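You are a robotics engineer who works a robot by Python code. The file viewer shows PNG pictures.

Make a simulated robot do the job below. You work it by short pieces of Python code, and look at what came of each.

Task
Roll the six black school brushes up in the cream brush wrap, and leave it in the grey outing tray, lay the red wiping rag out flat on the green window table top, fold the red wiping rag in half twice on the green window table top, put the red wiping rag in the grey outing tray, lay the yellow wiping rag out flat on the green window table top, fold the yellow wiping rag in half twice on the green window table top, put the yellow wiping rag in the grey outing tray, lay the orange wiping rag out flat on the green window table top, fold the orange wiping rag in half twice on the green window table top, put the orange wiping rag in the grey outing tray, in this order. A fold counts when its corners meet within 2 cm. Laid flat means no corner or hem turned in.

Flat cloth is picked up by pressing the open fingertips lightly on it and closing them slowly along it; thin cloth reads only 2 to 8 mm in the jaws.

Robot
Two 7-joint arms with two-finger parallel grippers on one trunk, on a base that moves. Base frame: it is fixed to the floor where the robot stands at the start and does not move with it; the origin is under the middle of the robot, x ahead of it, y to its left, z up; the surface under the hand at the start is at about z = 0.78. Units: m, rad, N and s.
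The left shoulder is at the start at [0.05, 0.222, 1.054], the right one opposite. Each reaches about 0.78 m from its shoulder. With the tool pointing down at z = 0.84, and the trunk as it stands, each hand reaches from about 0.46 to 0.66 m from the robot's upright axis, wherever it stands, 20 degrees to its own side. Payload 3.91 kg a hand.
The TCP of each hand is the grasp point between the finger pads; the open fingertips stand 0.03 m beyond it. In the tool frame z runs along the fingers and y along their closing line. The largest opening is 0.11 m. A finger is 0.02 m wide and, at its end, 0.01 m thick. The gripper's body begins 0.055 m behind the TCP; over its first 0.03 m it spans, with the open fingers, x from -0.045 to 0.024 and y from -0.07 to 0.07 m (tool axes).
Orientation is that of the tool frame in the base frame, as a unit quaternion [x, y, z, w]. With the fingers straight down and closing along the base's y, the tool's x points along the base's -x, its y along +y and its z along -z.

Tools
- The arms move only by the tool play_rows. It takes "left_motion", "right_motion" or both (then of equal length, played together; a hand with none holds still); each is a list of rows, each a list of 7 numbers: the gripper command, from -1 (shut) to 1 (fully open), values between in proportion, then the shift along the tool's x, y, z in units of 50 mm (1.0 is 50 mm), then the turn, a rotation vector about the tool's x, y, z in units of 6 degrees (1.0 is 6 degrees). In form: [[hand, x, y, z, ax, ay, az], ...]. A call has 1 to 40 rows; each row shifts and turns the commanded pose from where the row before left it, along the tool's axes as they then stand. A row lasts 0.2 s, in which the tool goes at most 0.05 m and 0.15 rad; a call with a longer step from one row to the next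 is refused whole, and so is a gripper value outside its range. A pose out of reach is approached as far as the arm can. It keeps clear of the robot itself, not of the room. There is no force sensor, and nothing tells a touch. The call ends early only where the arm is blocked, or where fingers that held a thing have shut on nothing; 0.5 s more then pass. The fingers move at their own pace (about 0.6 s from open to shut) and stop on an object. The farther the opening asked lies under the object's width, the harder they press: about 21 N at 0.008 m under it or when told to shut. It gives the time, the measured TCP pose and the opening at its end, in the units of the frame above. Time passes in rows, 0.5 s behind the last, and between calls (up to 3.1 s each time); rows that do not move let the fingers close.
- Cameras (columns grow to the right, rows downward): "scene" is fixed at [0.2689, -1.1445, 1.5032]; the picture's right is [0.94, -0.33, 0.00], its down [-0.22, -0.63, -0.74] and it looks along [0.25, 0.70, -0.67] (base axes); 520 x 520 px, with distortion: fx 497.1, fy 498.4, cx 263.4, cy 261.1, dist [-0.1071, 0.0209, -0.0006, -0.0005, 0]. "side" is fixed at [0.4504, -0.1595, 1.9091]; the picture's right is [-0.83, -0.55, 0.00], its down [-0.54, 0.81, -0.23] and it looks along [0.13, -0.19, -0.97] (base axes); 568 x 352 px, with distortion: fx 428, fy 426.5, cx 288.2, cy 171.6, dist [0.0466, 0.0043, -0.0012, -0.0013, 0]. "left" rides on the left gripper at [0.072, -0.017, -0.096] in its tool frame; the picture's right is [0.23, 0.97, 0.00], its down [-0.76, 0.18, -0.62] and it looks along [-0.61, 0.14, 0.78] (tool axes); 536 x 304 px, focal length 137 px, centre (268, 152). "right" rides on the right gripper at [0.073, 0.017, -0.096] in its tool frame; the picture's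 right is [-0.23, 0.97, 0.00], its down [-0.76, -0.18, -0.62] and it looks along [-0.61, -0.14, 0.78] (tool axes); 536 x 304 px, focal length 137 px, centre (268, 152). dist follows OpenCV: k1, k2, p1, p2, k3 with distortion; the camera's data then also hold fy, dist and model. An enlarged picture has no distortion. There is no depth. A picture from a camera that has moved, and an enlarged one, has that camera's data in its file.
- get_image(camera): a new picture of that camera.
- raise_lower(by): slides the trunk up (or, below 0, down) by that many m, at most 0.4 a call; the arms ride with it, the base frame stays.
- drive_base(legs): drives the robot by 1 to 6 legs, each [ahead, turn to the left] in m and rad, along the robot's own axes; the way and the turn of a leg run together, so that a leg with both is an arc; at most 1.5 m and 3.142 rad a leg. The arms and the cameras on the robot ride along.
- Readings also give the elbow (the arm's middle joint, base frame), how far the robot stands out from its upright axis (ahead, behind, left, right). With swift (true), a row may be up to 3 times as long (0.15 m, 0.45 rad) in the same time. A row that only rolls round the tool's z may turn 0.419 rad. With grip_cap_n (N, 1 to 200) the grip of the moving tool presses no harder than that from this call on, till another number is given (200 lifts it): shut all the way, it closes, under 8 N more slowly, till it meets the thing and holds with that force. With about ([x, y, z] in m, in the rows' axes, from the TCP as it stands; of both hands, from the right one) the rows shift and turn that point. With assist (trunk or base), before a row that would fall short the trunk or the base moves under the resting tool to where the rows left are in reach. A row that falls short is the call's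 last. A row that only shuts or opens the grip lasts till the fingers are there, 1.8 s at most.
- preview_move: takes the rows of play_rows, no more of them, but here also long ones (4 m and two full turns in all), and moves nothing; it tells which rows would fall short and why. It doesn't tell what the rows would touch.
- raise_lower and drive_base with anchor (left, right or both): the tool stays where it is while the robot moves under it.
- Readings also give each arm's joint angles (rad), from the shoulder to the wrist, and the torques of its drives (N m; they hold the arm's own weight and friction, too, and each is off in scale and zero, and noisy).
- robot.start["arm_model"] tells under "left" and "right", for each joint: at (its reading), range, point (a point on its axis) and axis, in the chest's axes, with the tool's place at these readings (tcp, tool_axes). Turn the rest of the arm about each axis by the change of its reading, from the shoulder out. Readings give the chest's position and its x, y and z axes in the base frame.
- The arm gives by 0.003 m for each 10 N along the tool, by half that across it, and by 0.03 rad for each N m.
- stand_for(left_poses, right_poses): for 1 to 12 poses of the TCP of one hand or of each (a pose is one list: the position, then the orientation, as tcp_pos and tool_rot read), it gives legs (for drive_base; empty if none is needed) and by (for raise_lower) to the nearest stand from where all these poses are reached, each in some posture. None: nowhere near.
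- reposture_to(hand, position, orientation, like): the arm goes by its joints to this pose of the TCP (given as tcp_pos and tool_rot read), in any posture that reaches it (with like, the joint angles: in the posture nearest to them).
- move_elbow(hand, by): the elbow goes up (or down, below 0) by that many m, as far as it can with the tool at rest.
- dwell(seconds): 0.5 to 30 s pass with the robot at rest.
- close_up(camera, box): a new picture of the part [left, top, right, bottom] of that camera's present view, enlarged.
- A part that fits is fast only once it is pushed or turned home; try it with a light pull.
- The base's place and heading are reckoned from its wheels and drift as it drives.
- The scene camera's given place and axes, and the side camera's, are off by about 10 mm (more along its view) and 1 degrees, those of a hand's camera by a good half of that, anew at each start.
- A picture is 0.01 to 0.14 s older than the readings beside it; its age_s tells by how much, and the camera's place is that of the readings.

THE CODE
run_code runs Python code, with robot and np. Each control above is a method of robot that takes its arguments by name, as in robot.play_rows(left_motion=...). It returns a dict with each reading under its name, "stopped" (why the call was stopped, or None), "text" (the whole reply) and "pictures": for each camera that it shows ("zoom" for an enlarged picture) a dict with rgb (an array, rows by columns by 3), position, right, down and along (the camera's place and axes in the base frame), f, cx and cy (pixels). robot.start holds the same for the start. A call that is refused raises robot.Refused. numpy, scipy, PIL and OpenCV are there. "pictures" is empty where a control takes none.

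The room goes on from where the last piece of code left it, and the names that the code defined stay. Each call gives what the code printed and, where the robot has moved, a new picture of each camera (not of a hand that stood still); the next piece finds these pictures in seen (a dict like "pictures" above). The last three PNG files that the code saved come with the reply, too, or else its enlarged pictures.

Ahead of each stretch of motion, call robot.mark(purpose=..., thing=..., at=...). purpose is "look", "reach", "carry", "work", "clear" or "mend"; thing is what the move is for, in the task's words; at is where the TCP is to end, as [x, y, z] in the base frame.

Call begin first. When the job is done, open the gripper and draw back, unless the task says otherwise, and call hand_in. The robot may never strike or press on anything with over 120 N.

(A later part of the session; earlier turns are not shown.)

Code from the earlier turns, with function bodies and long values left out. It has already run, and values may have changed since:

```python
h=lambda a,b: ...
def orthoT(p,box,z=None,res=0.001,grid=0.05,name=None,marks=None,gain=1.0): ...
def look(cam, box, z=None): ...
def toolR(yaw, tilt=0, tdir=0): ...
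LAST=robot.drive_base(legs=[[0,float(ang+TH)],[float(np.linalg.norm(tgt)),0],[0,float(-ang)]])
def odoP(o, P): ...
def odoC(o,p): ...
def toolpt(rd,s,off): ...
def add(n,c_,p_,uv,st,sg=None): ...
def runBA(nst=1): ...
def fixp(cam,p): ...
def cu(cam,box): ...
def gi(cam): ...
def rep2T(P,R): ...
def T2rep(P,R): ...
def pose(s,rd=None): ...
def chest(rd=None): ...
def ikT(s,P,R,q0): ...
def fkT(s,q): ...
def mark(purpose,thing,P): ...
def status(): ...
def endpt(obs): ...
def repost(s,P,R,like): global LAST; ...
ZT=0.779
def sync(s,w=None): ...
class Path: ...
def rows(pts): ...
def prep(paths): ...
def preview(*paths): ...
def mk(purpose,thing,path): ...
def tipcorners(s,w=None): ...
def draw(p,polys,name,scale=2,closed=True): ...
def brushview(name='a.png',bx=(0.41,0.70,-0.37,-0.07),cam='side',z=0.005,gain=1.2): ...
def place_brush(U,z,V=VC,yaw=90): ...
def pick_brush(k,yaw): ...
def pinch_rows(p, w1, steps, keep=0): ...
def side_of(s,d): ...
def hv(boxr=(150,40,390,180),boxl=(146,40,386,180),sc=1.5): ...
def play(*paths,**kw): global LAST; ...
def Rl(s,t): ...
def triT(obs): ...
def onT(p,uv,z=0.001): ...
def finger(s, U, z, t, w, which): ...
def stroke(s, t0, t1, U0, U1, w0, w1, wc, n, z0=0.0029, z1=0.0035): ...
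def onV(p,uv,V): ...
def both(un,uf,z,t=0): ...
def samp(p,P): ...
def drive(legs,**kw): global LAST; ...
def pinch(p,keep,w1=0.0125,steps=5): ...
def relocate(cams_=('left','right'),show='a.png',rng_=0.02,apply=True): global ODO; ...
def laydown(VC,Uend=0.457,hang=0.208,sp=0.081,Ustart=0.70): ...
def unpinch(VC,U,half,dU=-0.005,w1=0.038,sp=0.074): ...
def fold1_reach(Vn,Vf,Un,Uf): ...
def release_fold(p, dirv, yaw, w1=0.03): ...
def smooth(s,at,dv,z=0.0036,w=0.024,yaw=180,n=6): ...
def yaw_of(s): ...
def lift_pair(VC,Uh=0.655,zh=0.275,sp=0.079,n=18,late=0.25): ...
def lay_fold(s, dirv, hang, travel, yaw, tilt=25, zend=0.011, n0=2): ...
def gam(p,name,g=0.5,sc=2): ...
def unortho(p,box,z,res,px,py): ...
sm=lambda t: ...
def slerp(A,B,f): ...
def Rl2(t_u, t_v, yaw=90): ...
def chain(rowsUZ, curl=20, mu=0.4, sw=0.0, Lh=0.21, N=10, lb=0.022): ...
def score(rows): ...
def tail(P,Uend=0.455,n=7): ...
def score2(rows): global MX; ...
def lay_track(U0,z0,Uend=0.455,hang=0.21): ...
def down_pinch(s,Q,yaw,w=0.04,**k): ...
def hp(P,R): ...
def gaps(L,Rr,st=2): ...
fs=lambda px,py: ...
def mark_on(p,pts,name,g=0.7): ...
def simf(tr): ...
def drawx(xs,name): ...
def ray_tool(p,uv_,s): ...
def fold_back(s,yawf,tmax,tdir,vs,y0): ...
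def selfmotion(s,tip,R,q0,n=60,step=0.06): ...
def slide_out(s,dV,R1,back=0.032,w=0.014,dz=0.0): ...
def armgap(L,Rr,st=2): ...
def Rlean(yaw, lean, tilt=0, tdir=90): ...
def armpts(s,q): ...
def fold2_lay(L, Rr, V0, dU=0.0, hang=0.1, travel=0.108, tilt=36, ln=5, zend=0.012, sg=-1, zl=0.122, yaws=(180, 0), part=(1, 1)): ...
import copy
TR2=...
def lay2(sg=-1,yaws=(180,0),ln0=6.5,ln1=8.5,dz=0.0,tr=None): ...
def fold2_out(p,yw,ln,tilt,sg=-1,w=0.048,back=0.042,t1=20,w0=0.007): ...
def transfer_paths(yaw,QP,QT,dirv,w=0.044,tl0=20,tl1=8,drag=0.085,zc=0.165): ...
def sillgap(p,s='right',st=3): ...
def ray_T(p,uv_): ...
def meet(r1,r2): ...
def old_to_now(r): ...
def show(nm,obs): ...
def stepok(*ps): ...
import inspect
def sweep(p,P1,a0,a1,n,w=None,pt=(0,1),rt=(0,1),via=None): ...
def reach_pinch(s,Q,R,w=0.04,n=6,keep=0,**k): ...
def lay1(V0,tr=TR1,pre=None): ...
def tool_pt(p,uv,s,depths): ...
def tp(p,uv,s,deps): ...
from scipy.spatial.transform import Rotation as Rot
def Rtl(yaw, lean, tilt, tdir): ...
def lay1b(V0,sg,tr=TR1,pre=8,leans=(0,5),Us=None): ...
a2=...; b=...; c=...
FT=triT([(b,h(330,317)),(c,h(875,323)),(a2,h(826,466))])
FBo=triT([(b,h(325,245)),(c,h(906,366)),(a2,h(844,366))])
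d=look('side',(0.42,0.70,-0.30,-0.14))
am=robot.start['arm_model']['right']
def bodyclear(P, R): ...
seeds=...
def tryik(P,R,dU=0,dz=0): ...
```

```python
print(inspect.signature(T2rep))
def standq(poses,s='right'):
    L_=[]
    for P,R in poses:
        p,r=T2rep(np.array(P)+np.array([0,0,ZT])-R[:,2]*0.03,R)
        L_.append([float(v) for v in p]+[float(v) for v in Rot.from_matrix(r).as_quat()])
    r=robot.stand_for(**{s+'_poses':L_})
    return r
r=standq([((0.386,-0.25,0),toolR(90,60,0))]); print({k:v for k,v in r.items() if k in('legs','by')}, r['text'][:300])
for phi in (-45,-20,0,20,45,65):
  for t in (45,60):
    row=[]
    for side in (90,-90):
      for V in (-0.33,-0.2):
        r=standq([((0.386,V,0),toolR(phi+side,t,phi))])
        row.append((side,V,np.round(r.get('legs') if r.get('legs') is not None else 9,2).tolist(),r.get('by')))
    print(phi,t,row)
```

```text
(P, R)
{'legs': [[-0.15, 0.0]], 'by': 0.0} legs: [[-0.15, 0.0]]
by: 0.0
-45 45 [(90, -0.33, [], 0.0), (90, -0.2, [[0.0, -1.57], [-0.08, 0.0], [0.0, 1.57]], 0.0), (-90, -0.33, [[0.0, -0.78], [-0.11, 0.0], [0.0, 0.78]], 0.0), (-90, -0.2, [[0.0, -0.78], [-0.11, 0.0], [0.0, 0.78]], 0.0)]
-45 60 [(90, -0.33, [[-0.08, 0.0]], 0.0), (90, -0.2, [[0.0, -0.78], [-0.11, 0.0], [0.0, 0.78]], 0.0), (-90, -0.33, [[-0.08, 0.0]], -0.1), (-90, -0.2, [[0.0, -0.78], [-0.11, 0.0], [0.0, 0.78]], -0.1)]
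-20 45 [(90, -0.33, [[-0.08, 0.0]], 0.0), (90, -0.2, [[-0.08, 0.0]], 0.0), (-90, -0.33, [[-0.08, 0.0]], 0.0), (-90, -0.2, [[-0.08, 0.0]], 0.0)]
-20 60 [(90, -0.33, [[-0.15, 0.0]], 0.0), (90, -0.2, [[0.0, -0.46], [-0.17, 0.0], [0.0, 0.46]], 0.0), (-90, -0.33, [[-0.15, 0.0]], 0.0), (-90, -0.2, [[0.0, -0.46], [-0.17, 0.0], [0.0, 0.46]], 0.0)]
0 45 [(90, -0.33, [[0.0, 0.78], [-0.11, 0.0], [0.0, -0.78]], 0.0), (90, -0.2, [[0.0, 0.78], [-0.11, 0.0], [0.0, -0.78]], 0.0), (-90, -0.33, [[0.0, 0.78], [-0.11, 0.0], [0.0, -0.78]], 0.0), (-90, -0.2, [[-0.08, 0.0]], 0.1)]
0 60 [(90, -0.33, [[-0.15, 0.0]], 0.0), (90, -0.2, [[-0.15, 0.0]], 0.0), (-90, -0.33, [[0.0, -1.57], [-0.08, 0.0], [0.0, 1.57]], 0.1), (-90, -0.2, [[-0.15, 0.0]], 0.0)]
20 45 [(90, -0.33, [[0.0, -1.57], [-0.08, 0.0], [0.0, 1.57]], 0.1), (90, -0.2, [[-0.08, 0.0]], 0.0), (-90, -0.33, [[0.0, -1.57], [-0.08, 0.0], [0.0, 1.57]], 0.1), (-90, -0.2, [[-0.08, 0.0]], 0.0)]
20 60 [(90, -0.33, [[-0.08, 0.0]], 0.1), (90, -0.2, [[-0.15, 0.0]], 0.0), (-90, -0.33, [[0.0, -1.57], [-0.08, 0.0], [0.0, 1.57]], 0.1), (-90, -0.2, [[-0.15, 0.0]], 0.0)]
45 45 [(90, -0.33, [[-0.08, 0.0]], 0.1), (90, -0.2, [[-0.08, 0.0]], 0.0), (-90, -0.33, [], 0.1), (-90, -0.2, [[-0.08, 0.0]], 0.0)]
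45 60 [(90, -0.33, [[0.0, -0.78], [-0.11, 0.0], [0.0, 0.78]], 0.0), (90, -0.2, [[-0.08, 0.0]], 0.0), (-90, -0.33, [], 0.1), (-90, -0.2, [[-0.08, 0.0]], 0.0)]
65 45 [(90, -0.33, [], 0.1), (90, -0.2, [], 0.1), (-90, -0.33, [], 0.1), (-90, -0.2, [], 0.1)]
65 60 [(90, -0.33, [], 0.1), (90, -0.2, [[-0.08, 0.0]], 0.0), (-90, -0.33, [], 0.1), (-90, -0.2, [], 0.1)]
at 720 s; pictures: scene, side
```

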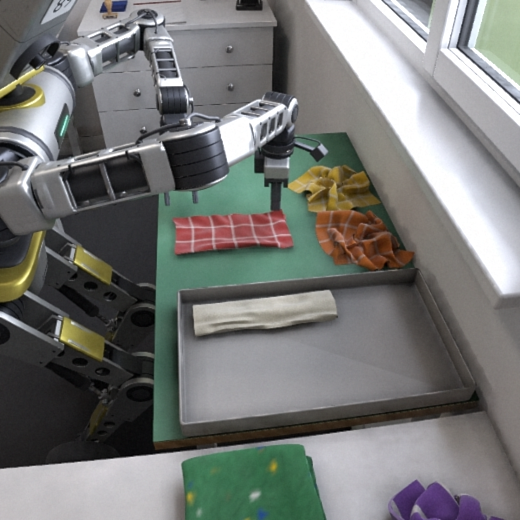

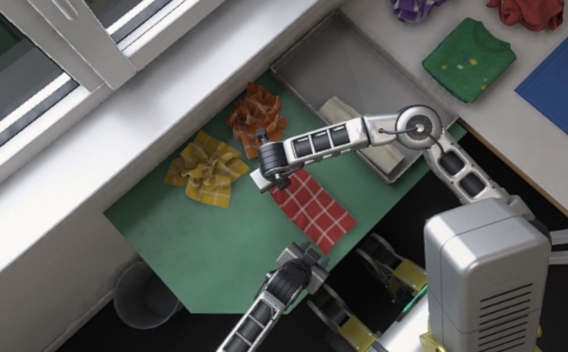

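```python
print(Rlean(90,5)[:,2].round(3),Rlean(-90,5)[:,2].round(3),Rlean(180,8,31,90)[:,2].round(3))
def f2_reach(Ql,Qr,n=12,vl=None,vr=None):
    L=Path('left').to(np.array(Ql)+[0,0,0.016],Rlean(90,5),0.075,n=n,via=vl,rt=(0,0.85),wt=(0,0.7))
    Rr=Path('right').to(np.array(Qr)+[0,0,0.016],Rlean(-90,5),0.075,n=n,via=vr,rt=(0,0.8),wt=(0,0.7))
    return L,Rr
Ql=(0.5595,-0.174,0.001);Qr=(0.5585,-0.2755,0.001)
L,Rr=f2_reach(Ql,Qr,13,[(0.52,-0.15,0.04)],[(0.61,-0.30,0.055)])
ok=stepok(L,Rr); r=preview(L,Rr); print(r['text'][:300]); armgap(L,Rr,1)
L2=copy.deepcopy(L);R2=copy.deepcopy(Rr)
def f2_lift(L,Rr,C1,th1,n=16,z1=0.127,ln1=6.5,n_up=6):
    Pl=L.end[0];Pr=Rr.end[0];C0=(Pl+Pr)/2;d=(Pl-Pr)/2
    a0=np.degrees(np.arctan2(d[1],d[0]));hs=np.hypot(d[0],d[1])
    N=n_up+n-3
    for i in range(1,N+1):
        fz=sm(min(1,i/(n_up+2))); ft=np.clip((i-(n_up-3))/n,0,1)
        e=0.2;v=1/(1-e); fr=v*ft*ft/(2*e) if ft<e else (1-v*(1-ft)**2/(2*e) if ft>1-e else v*(ft-e/2))
        fr2=sm(np.clip((i-n_up+1)/(N-n_up+1),0,1))
        C=C0+(np.array([C1[0],C1[1],0])-C0)*fr2; C[2]=C0[2]+(z1-C0[2])*fz
        a=np.radians(a0+(90+th1-a0)*fr); u=np.array([np.cos(a),np.sin(a),0])*hs
        ln=5+(ln1-5)*fr
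        L.add(C+u,Rlean(90+th1*fr,ln),0);Rr.add(C-u,Rlean(-90+th1*fr,ln),0)
    return L,Rr
L2.to(Ql,n=2);R2.to(Qr,n=2)
f2_lift(L2,R2,(0.505,-0.14),90,n=15,n_up=7)
def f2_lay(L,Rr,dirv,yws,ln0=6.5,ln1=8.5,tr=None):
    dv=np.array([dirv[0],dirv[1],0.]); td=np.degrees(np.arctan2(-dv[1],-dv[0]))
    for p,yw in ((L,yws[0]),(Rr,yws[1])):
        P0=p.end[0].copy()
        for a,z,t in (tr or TR2):
            P=P0+dv*a;P[2]=z
            p.add(P,Rlean(yw,ln0+(ln1-ln0)*t/31,t,td),0)
    return L,Rr
f2_lay(L2,R2,(0,-1),(180,0))
print(len(L2.pts)); stepok(L2,R2); armgap(L2,R2,2)
```

```text
[-0.    -0.087 -0.996] [ 0.     0.087 -0.996] [ 0.139  0.51  -0.849]
max step 0.134 0.015
13 rows: every row is in reach
every row is in reach
(0, 105, (0.12)) (1, 100, (0.12)) (2, 95, (0.12)) (3, 90, (0.12)) (4, 84, (0.12)) (5, 78, (0.12)) (6, 73, (0.12)) (7, 68, (0.13)) (8, 58, (0.12)) (9, 48, (0.12)) (10, 38, (0.12)) (11, 29, (0.11)) (12, 25, (0.11)) (13, 20, (0.11))
[ 1.75  0.38 -1.9   1.79  1.7  -1.2  -0.22] [ 1.94  0.44 -2.14  1.87 -1.31  1.02  2.84]
47
max step 0.134 0.026
(0, 105, (0.12)) (2, 95, (0.12)) (4, 84, (0.12)) (6, 73, (0.12)) (8, 58, (0.12)) (10, 38, (0.12)) (12, 25, (0.11)) (14, 20, (0.1)) (16, 20, (0.09)) (18, 20, (0.12)) (20, 20, (0.16)) (22, 21, (0.2)) (24, 22, (0.22)) (26, 22, (0.22)) (28, 23, (0.22)) (30, 24, (0.22)) (32, 25, (0.22)) (34, 25, (0.22)) (36, 28, (0.2)) (38, 30, (0.18)) (40, 31, (0.15)) (42, 31, (0.11)) (44, 31, (0.11)) (46, 31, (0.1), 'X')
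[ 1.49 -0.36 -1.75  1.45  1.49 -1.97  1.77] [ 1.5   0.79 -1.72  1.82 -1.21  1.03  0.84]
at 720 s; pictures: scene, side
```

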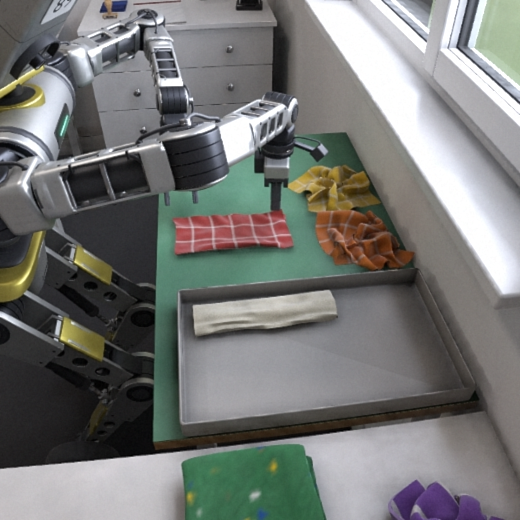

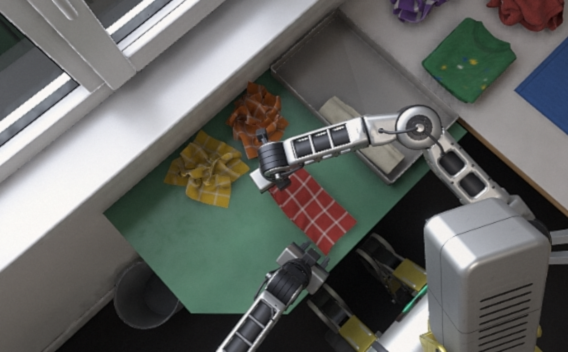

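```python
L2=copy.deepcopy(L);R2=copy.deepcopy(Rr)
L2.to(Ql,n=2);R2.to(Qr,n=2)
f2_lift(L2,R2,(0.505,-0.085),90,n=15,n_up=7)
r=preview(L2,R2); print(r['text'][:200])
f2_lay(L2,R2,(0,-1),(180,0))
armgap(L2,R2,3)
r=preview(L,Rr)
if 'every row' in r['text']:
    mk('reach','red wiping rag',Rr)
    play(L,Rr)
    a=cu('left',[108,30,428,190]); gam(a,'a.png',0.7,2)
    b=cu('right',[108,30,428,190]); gam(b,'b.png',0.7,2)
    c=look('scene',(0.42,0.70,-0.30,-0.14)); gam(c,'c.png',0.7,2)
```

```text
34 rows: every row is in reach
every row is in reach
(0, 105, (0.12)) (3, 90, (0.12)) (6, 73, (0.12)) (9, 48, (0.12)) (12, 25, (0.11)) (15, 20, (0.09)) (18, 20, (0.12)) (21, 20, (0.18)) (24, 22, (0.22)) (27, 23, (0.22)) (30, 24, (0.22)) (33, 25, (0.22)) (36, 28, (0.2)) (39, 31, (0.16)) (42, 31, (0.11)) (45, 31, (0.1)) (46, 31, (0.08))
[ 1.96 -0.36 -2.08  1.68  1.92 -1.48  1.78] [ 1.51  0.63 -1.73  1.77 -1.25  0.98  0.96]
13 rows: every row is in reach
left tip [ 0.5594 -0.1746  0.0173] err mm [-0.1 -0.6  0.3] rot err [-0.2  0.2  0.3] w 0.0753 q [ 1.76  0.37 -1.91  1.78  1.71 -1.18 -0.22] tq [11.52, 0.83, 5.56, -0.28]
right tip [ 0.5588 -0.2755  0.0172] err mm [ 0.3 -0.   0.2] rot err [-0.  -0.1  0.3] w 0.0747 q [ 1.96  0.43 -2.16  1.87 -1.3   1.    2.84] tq [12.33, -0.08, 5.97, -1.04]
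at 723 s; pictures: scene, right, left, side, a.png, b.png, c.png
```

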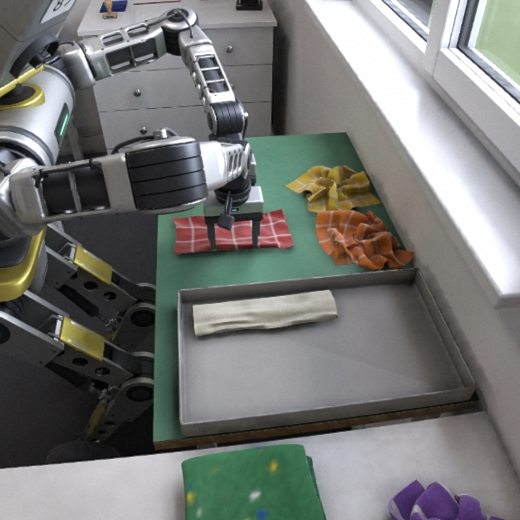

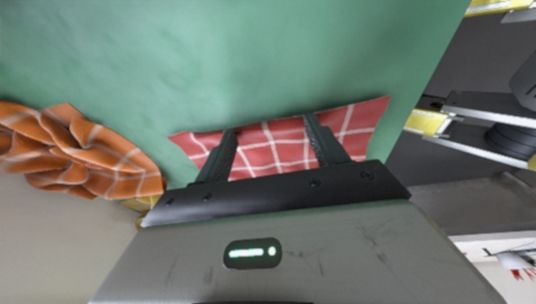

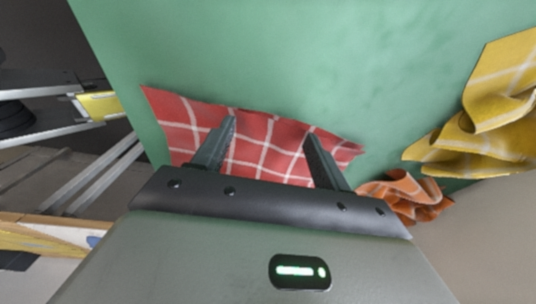

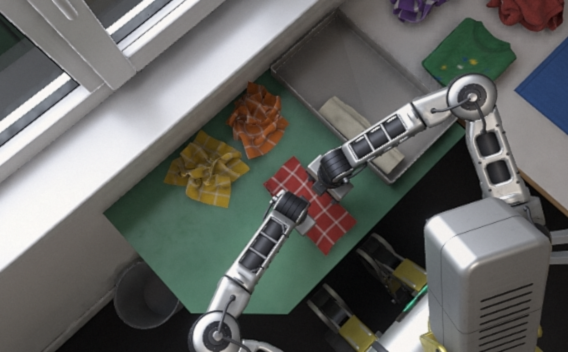

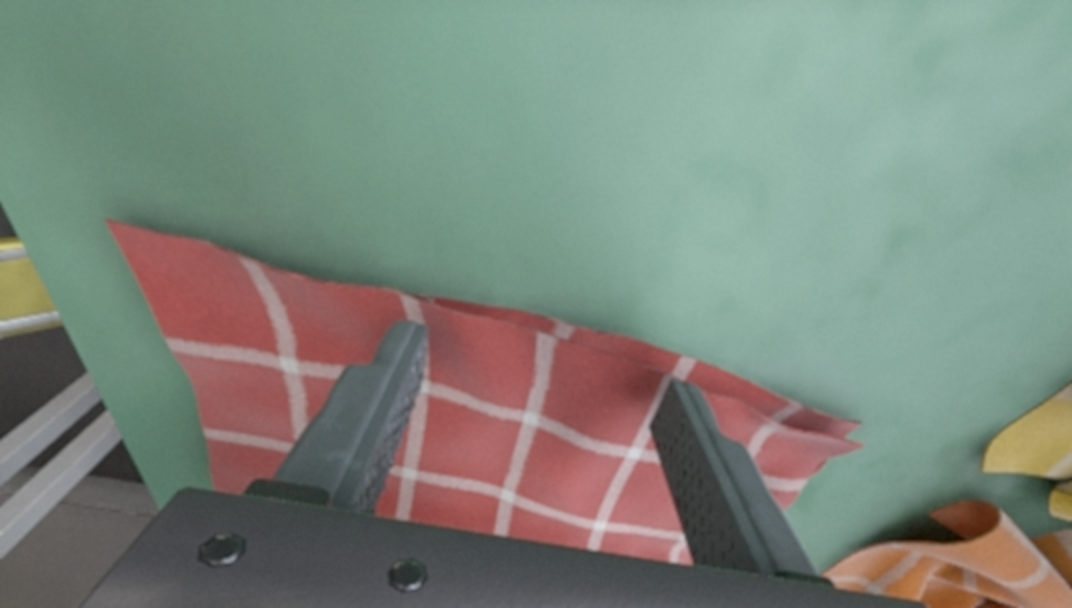

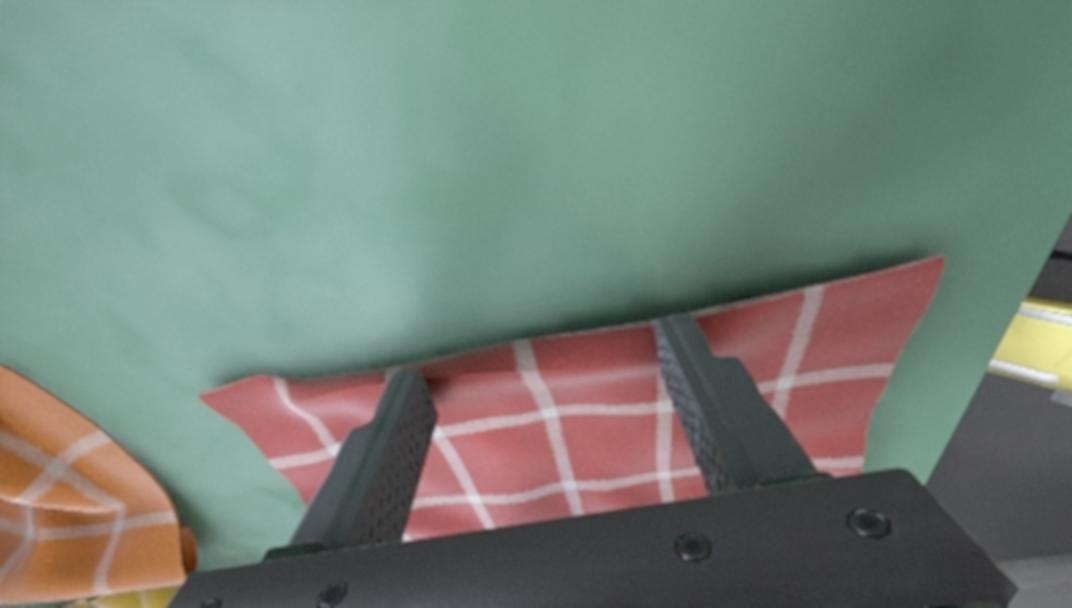

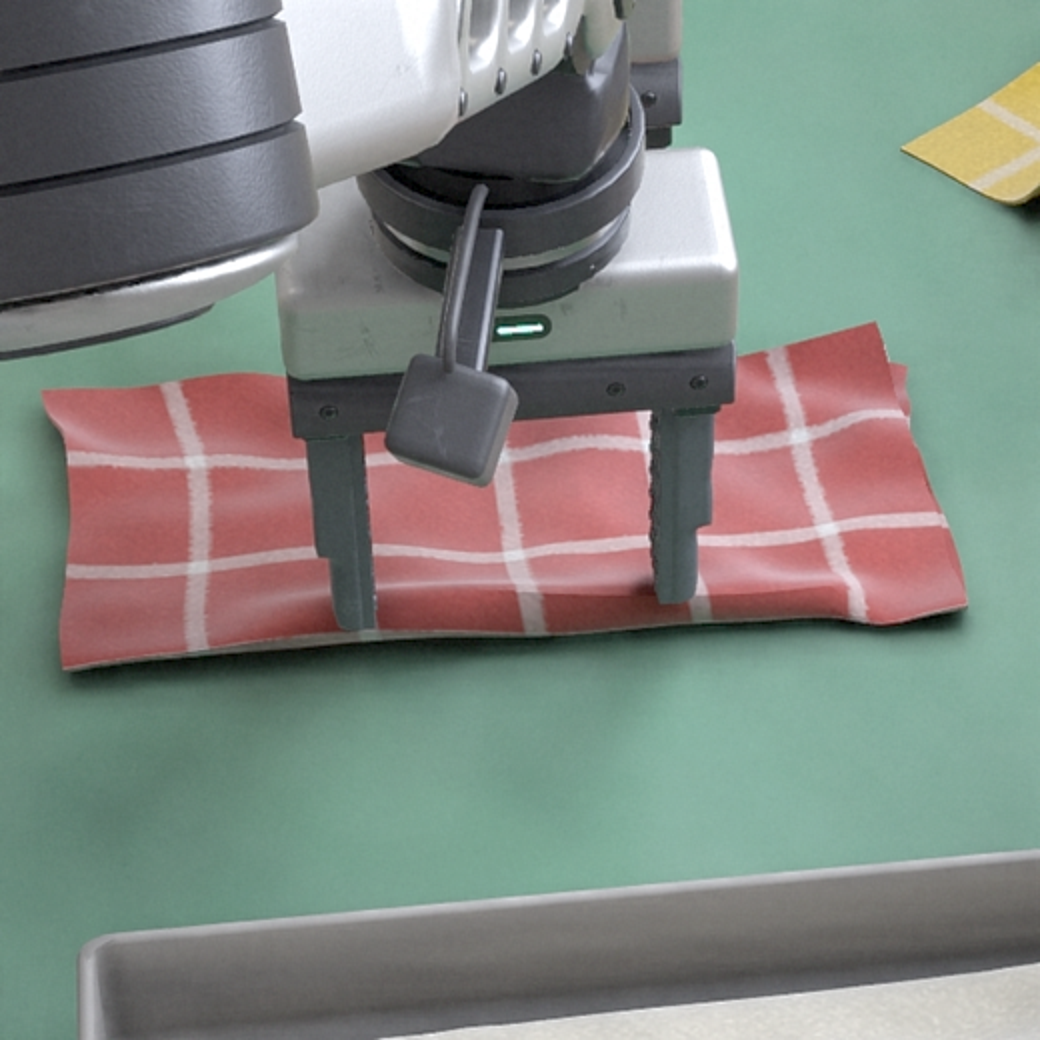

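```python
L=Path('left').to(Ql,n=3).wait(1); pinch(L,0,w1=0.0135,steps=9)
Rr=Path('right').to(Qr,n=3).wait(1); pinch(Rr,0,w1=0.0135,steps=9)
mk('reach','red wiping rag',Rr)
play(L,Rr)
a=cu('left',[148,50,388,180]); gam(a,'a.png',0.7,2)
b=cu('right',[148,50,388,180]); gam(b,'b.png',0.7,2)
c=look('scene',(0.42,0.70,-0.30,-0.14)); gam(c,'c.png',0.7,2)
```

```text
left tip [ 0.5601 -0.1747  0.004 ] err mm [ 0.6 -0.7  3. ] rot err [-0.3 -0.1  0.3] w 0.0065 q [ 1.73  0.37 -1.92  1.78  1.68 -1.17 -0.22] tq [9.47, -0.21, 3.97, -0.1]
right tip [ 0.5594 -0.275   0.0032] err mm [0.9 0.5 2.2] rot err [ 0.2 -0.1  0.3] w 0.005 q [ 1.94  0.42 -2.19  1.86 -1.31  0.96  2.83] tq [10.83, 0.41, 3.69, -0.48]
at 733 s; pictures: scene, right, left, side, a.png, b.png, c.png
```

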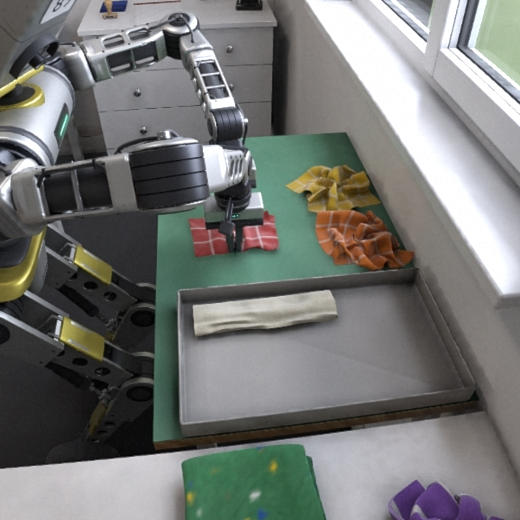

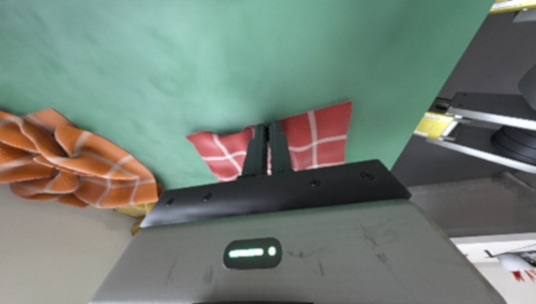

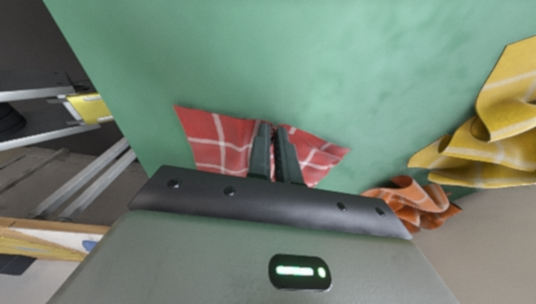

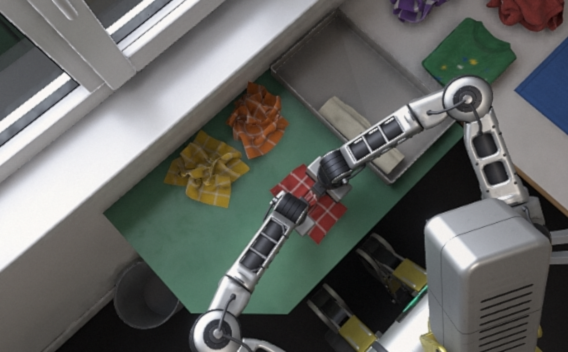

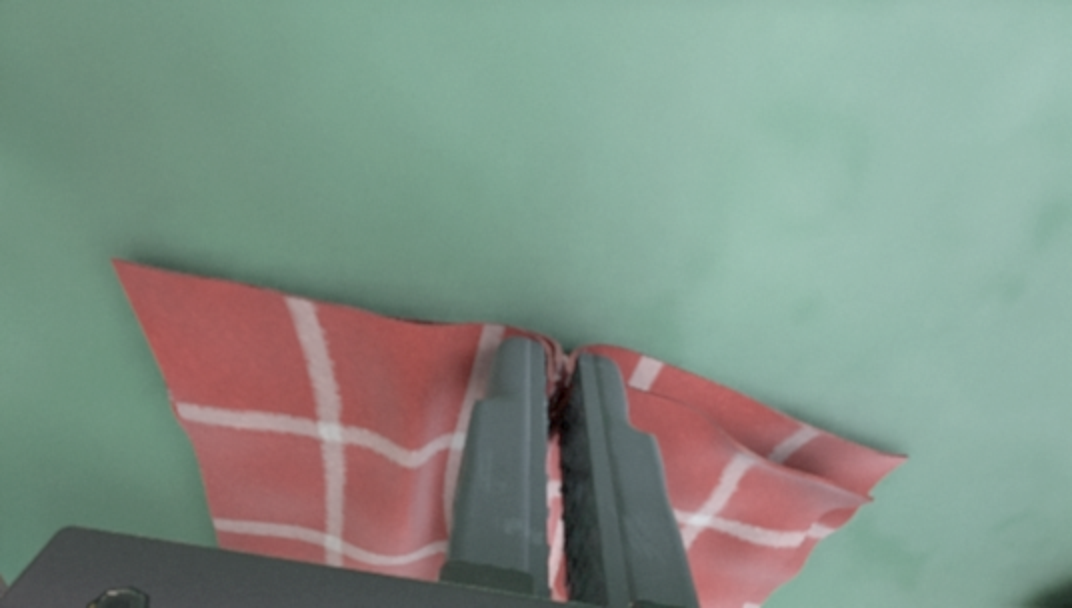

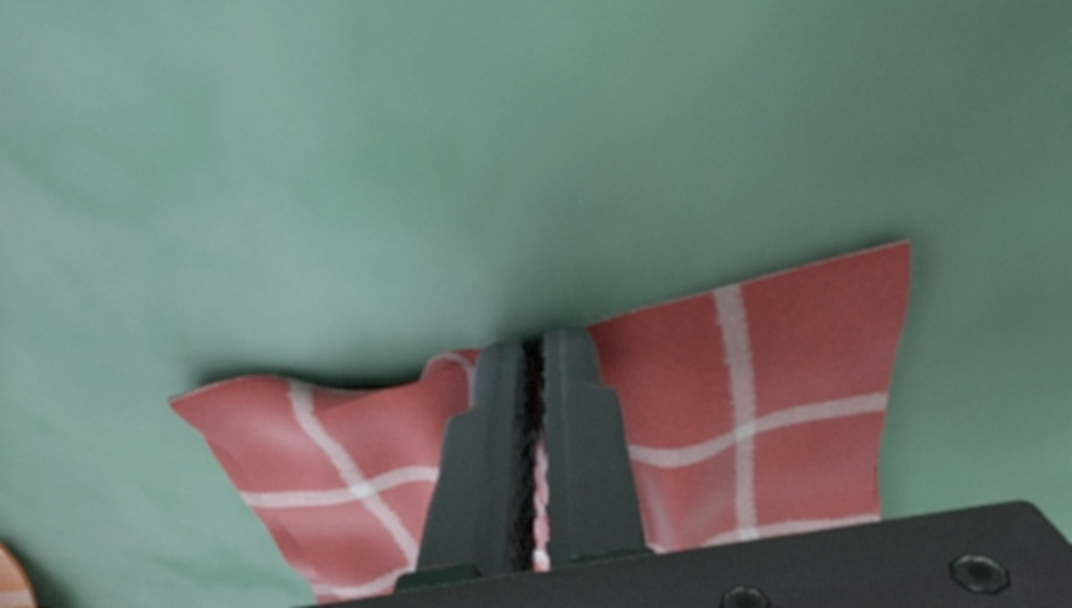

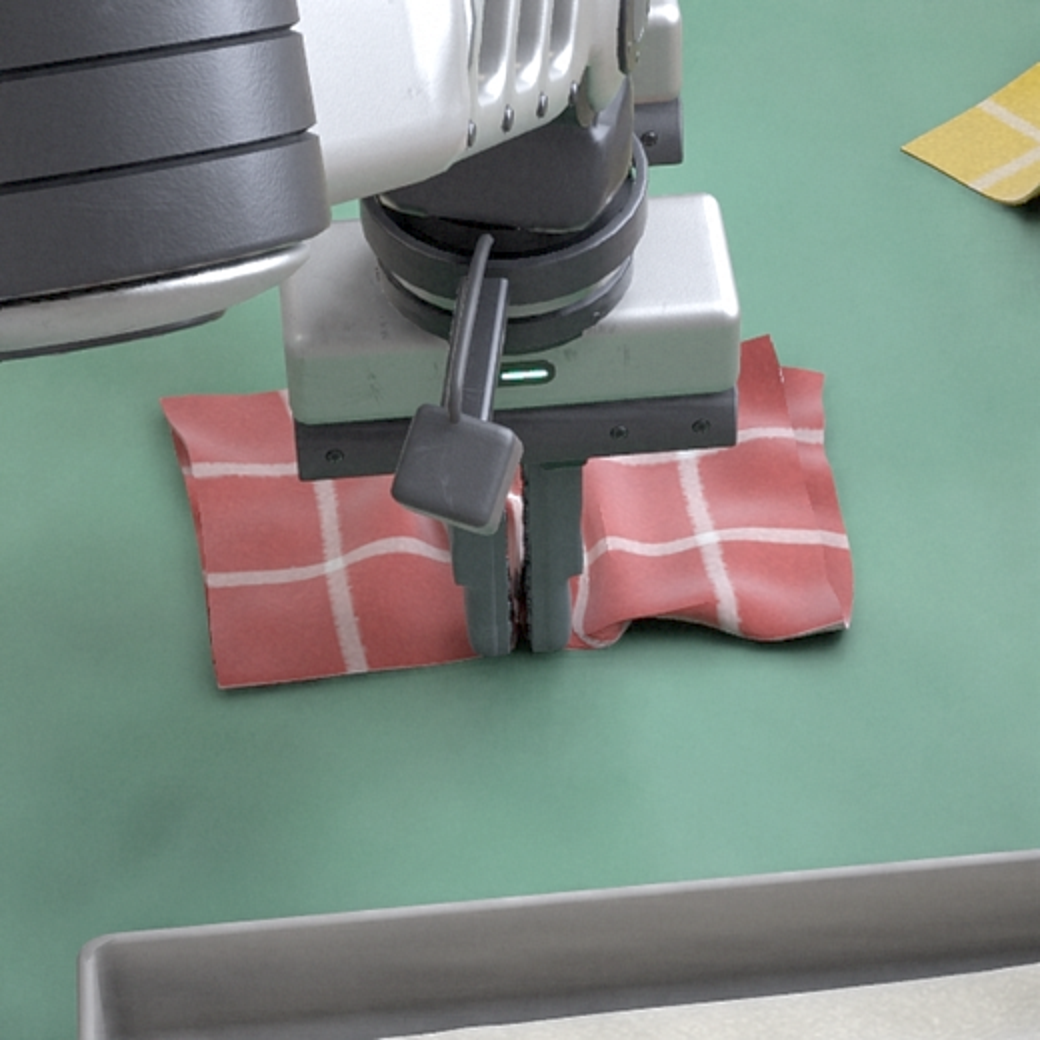

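```python
print('FT',triT([(a,h(872,497)),(c,h(770,336))]))
print('FB',triT([(a,h(907,457)),(c,h(824,373))]))
print('NT',triT([(a,h(112,259)),(c,h(162,398))]))
print('closed far',triT([(b,h(168,400)),(c,h(848,628))]),'closed near',triT([(b,h(909,240)),(c,h(219,687))]))
d=look('side',(0.44,0.68,-0.30,-0.14)); gam(d,'d.png',0.7,2)
a2=cu('left',[165,95,235,140]); gam(a2,'a.png',0.55,2)
a3=cu('left',[248,108,308,150]); gam(a3,'b.png',0.55,2)
```

```text
FT (array([ 0.6421, -0.1764,  0.019 ]), array([0.0002, 0.0002]))
FB (array([ 0.6586, -0.1743,  0.002 ]), array([0.0003, 0.0003]))
NT (array([ 0.4646, -0.1656,  0.005 ]), array([0.0008, 0.0008]))
closed far (array([ 0.6483, -0.2914,  0.0084]), array([0.0006, 0.0006])) closed near (array([ 0.4779, -0.2899,  0.0035]), array([0.0001, 0.0001]))
at 733 s; pictures: d.png, a.png, b.png
```

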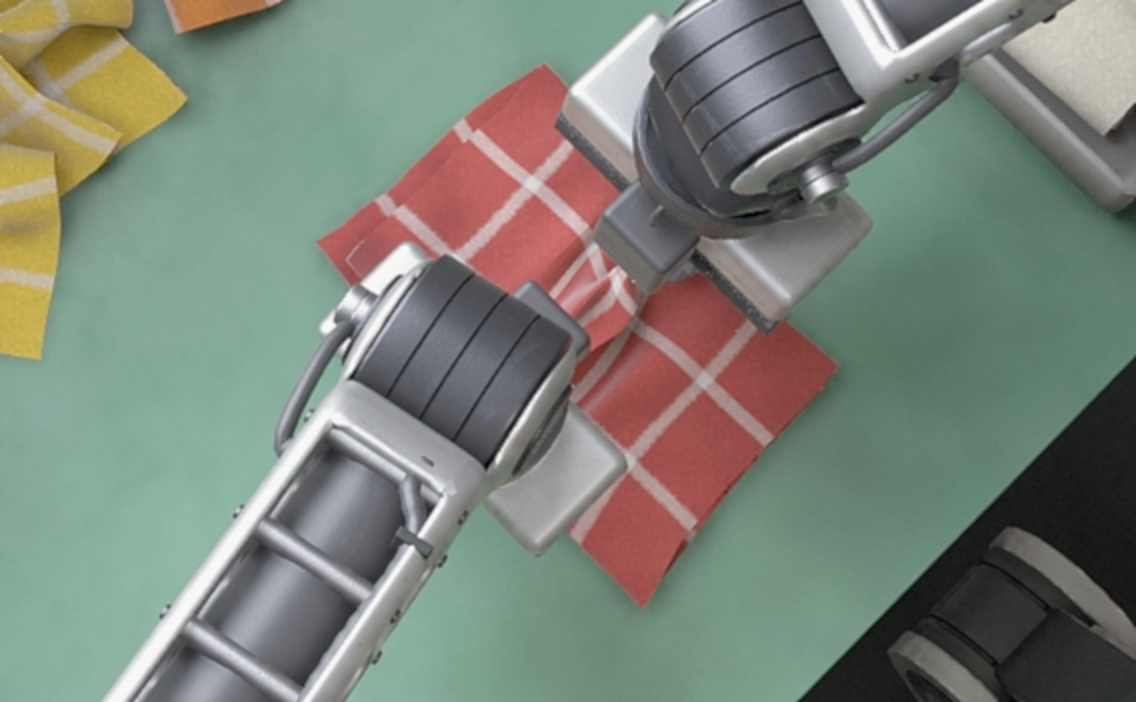

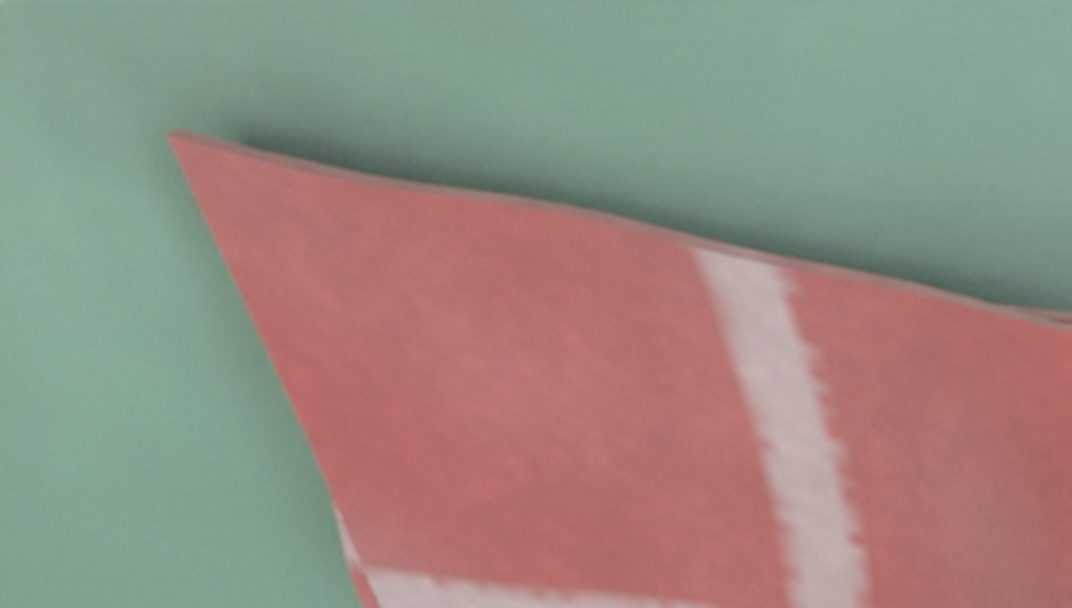

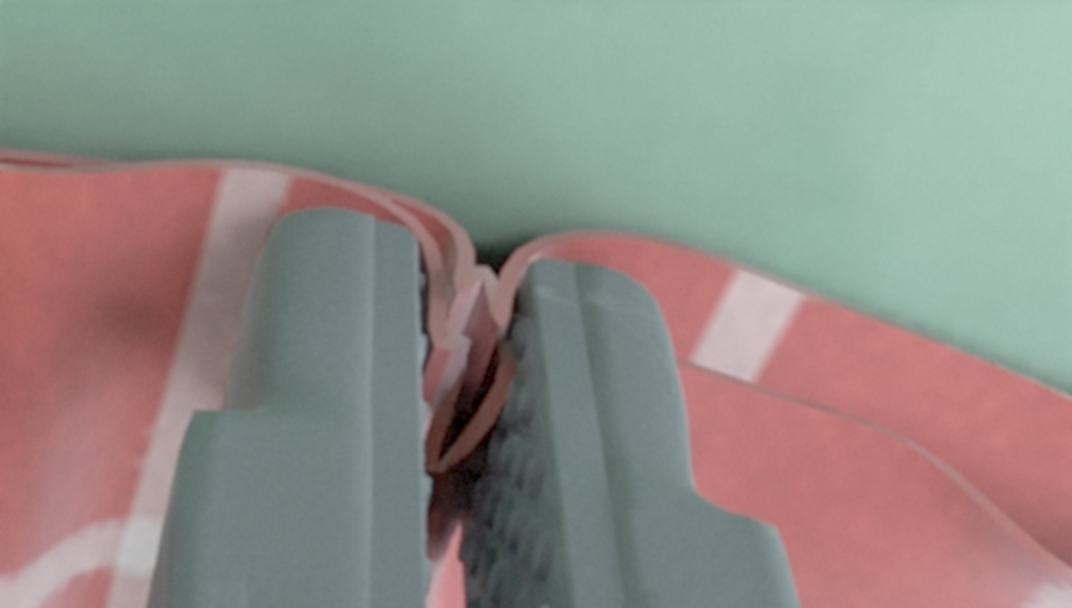

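```python
L=Path('left');Rr=Path('right')
f2_lift(L,Rr,(0.505,-0.085),90,n=15,n_up=7)
ok=stepok(L,Rr); r=preview(L,Rr); print(r['text'][:100]); armgap(L,Rr,3)
print([round(float(np.linalg.norm(x[0]-y[0])),4) for x,y in zip(L.pts,Rr.pts)][::3])
if ok and 'every row' in r['text']:
    mk('work','red wiping rag',Rr)
    play(L,Rr)
    a=cu('left',[218,50,318,160]); gam(a,'a.png',0.6,2)
    b=cu('right',[218,50,318,160]); gam(b,'b.png',0.7,2)
    c=look('scene',(0.42,0.60,-0.17,0.0),z=ZT+0.07); gam(c,'c.png',0.7,2)
```

```text
max step 0.131 0.022
19 rows: every row is in reach
every row is in reach
(0, 20, (0.09)) (3, 20, (0.12)) (6, 20, (0.18)) (9, 22, (0.22)) (12, 23, (0.22)) (15, 24, (0.22)) (18, 25, (0.22)) (19, 25, (0.22))
[ 2.25  0.68 -1.94  2.36  1.89 -1.28  1.54] [ 1.89 -0.17 -1.75  1.15 -1.08  1.53  1.27]
[0.1015, 0.1015, 0.1015, 0.1015, 0.1015, 0.1015, 0.1015]
left tip [ 0.4537 -0.0853  0.1268] err mm [-0.6 -0.3 -0.2] rot err [-0.1  0.1  0.2] w 0.0062 q [ 2.25  0.68 -1.94  2.36  1.89 -1.27  1.54] tq [7.92, -1.3, 4.23, -2.42]
right tip [ 0.5558 -0.0839  0.1277] err mm [0.1 1.1 0.7] rot err [-0.1 -0.3 -0. ] w 0.0047 q [ 1.88 -0.17 -1.74  1.15 -1.09  1.53  1.28] tq [12.98, 3.38, 5.17, -1.44]
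at 738 s; pictures: scene, right, left, side, a.png, b.png, c.png
```

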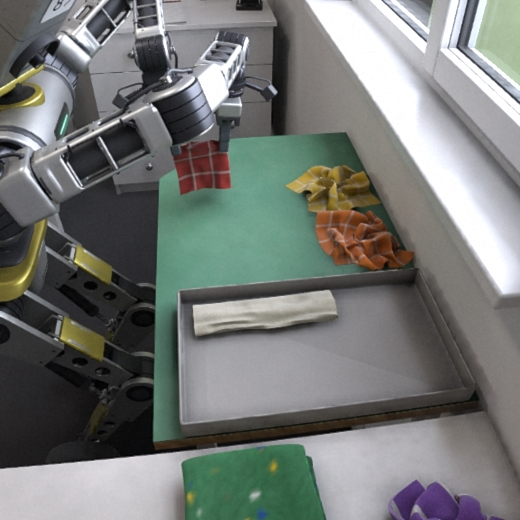

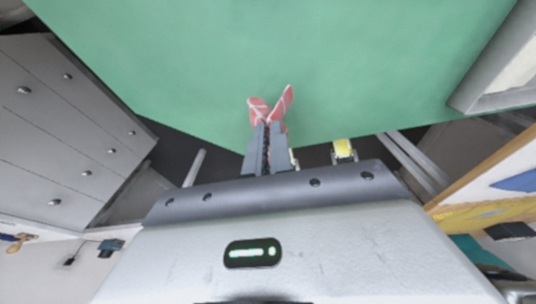

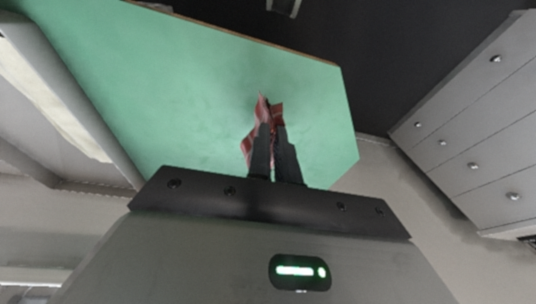

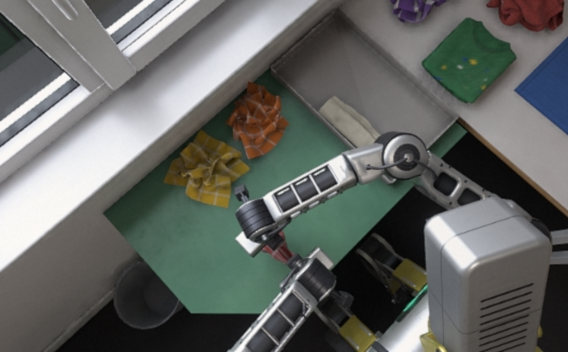

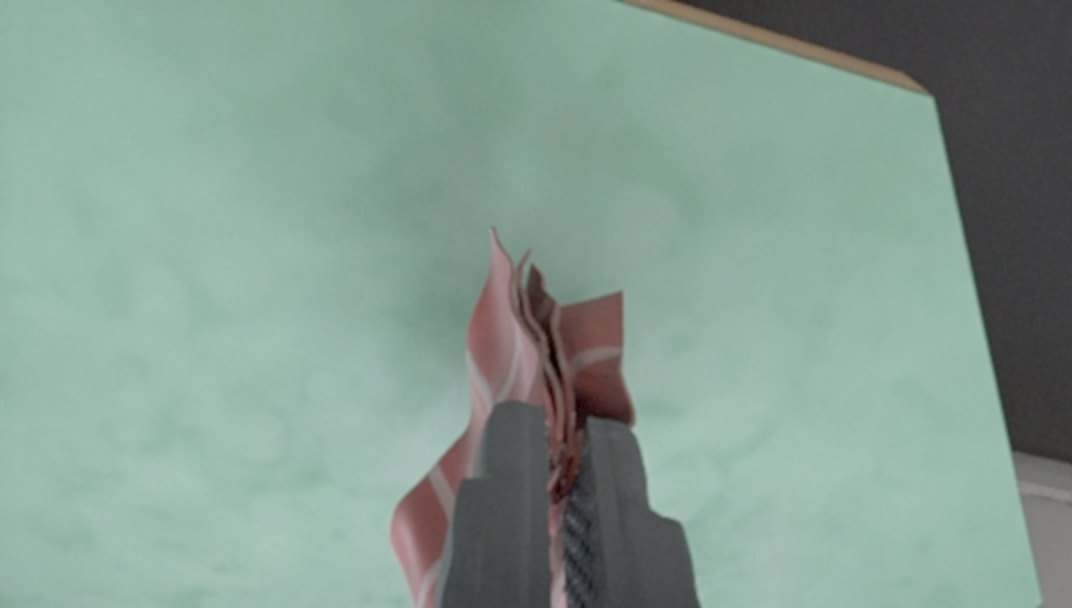

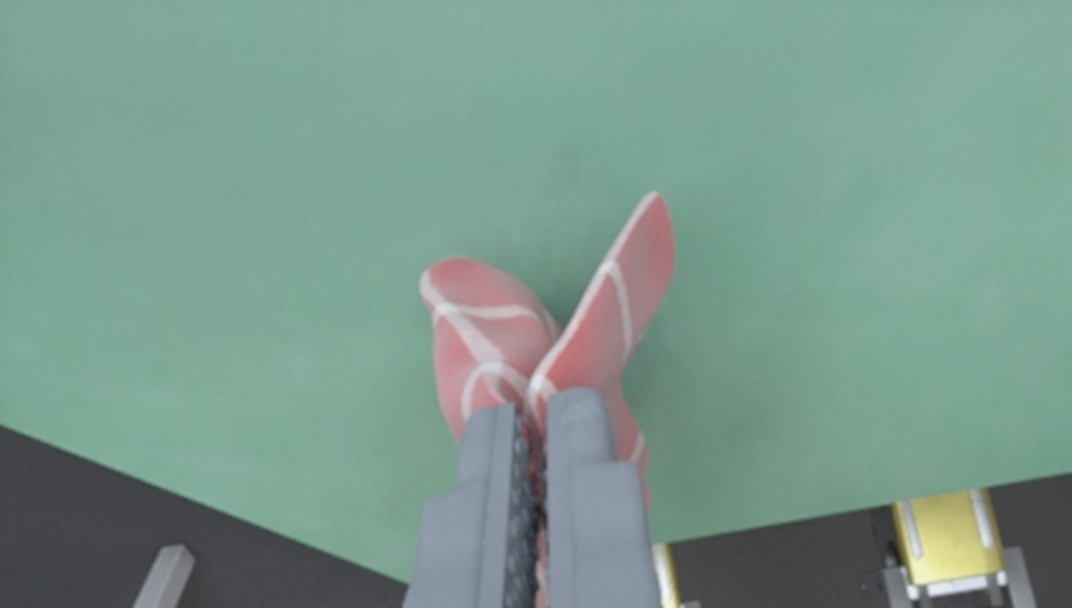

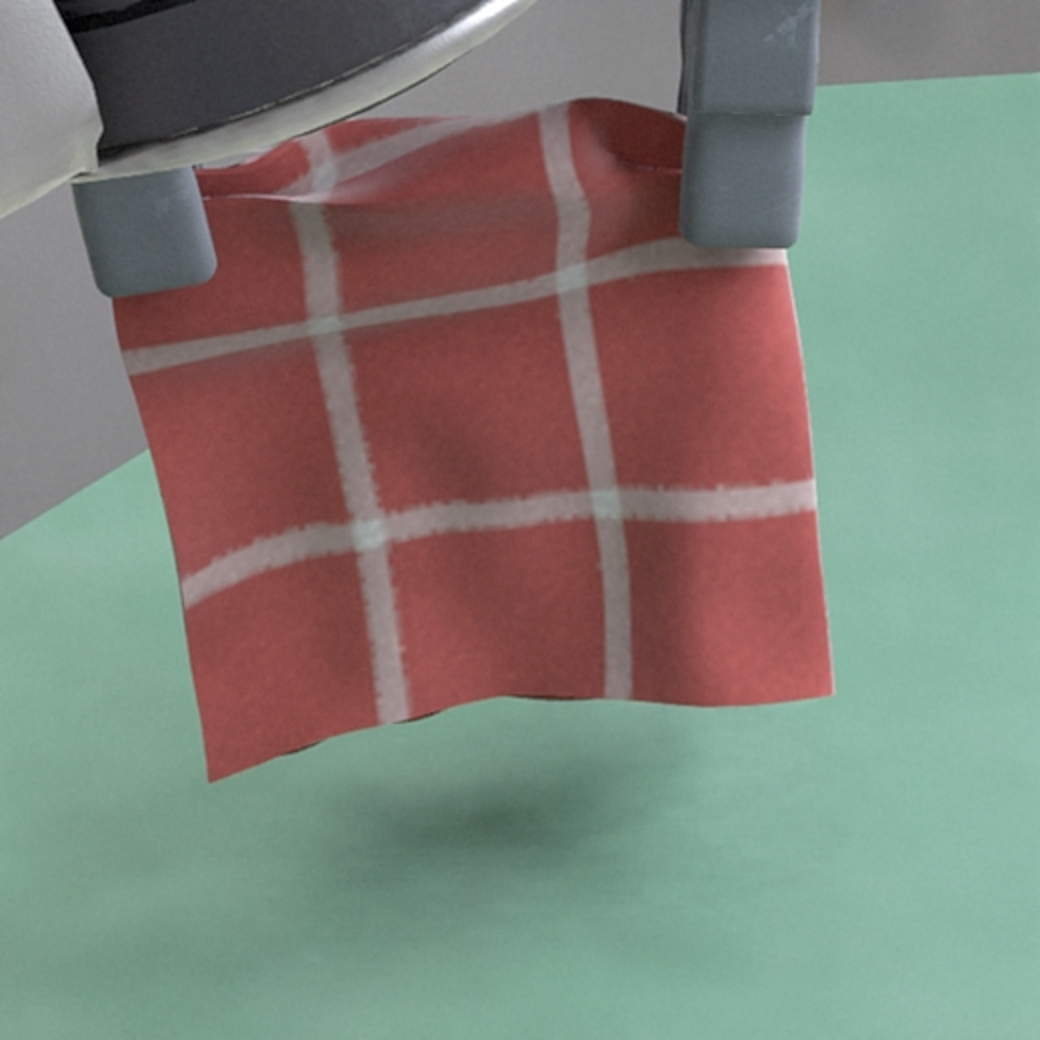

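```python
L=Path('left');Rr=Path('right')
f2_lay(L,Rr,(0,-1),(180,0))
ok=stepok(L,Rr); r=preview(L,Rr); print(r['text'][:100]); armgap(L,Rr,3)
if ok and 'every row' in r['text']:
    mk('work','red wiping rag',Rr)
    play(L,Rr)
    a=cu('left',[248,70,368,170]); gam(a,'a.png',0.55,2)
    b=cu('right',[168,70,298,170]); gam(b,'b.png',0.7,2)
    c=look('side',(0.42,0.60,-0.25,-0.1)); gam(c,'c.png',0.7,2)
```

```text
max step 0.122 0.026
12 rows: every row is in reach
every row is in reach
(0, 25, (0.22)) (3, 29, (0.19)) (6, 31, (0.15)) (9, 31, (0.1)) (12, 31, (0.08))
[ 1.96 -0.36 -2.09  1.68  1.92 -1.47  1.77] [ 1.51  0.63 -1.74  1.77 -1.24  0.97  0.96]
left tip [ 0.4539 -0.2218  0.0117] err mm [-0.3 -0.8 -0.3] rot err [0.  0.  0.3] w 0.0059 q [ 1.82 -0.3  -1.99  1.68  1.79 -1.62  1.82] tq [9.44, 2.37, 4.88, -0.67]
right tip [ 0.5568 -0.2209  0.0118] err mm [ 1.   0.1 -0.2] rot err [-0.2  0.1  0.1] w 0.0047 q [ 1.52  0.62 -1.75  1.77 -1.23  0.97  0.95] tq [13.48, 0.11, 7.27, 0.79]
at 741 s; pictures: scene, right, left, side, a.png, b.png, c.png
```

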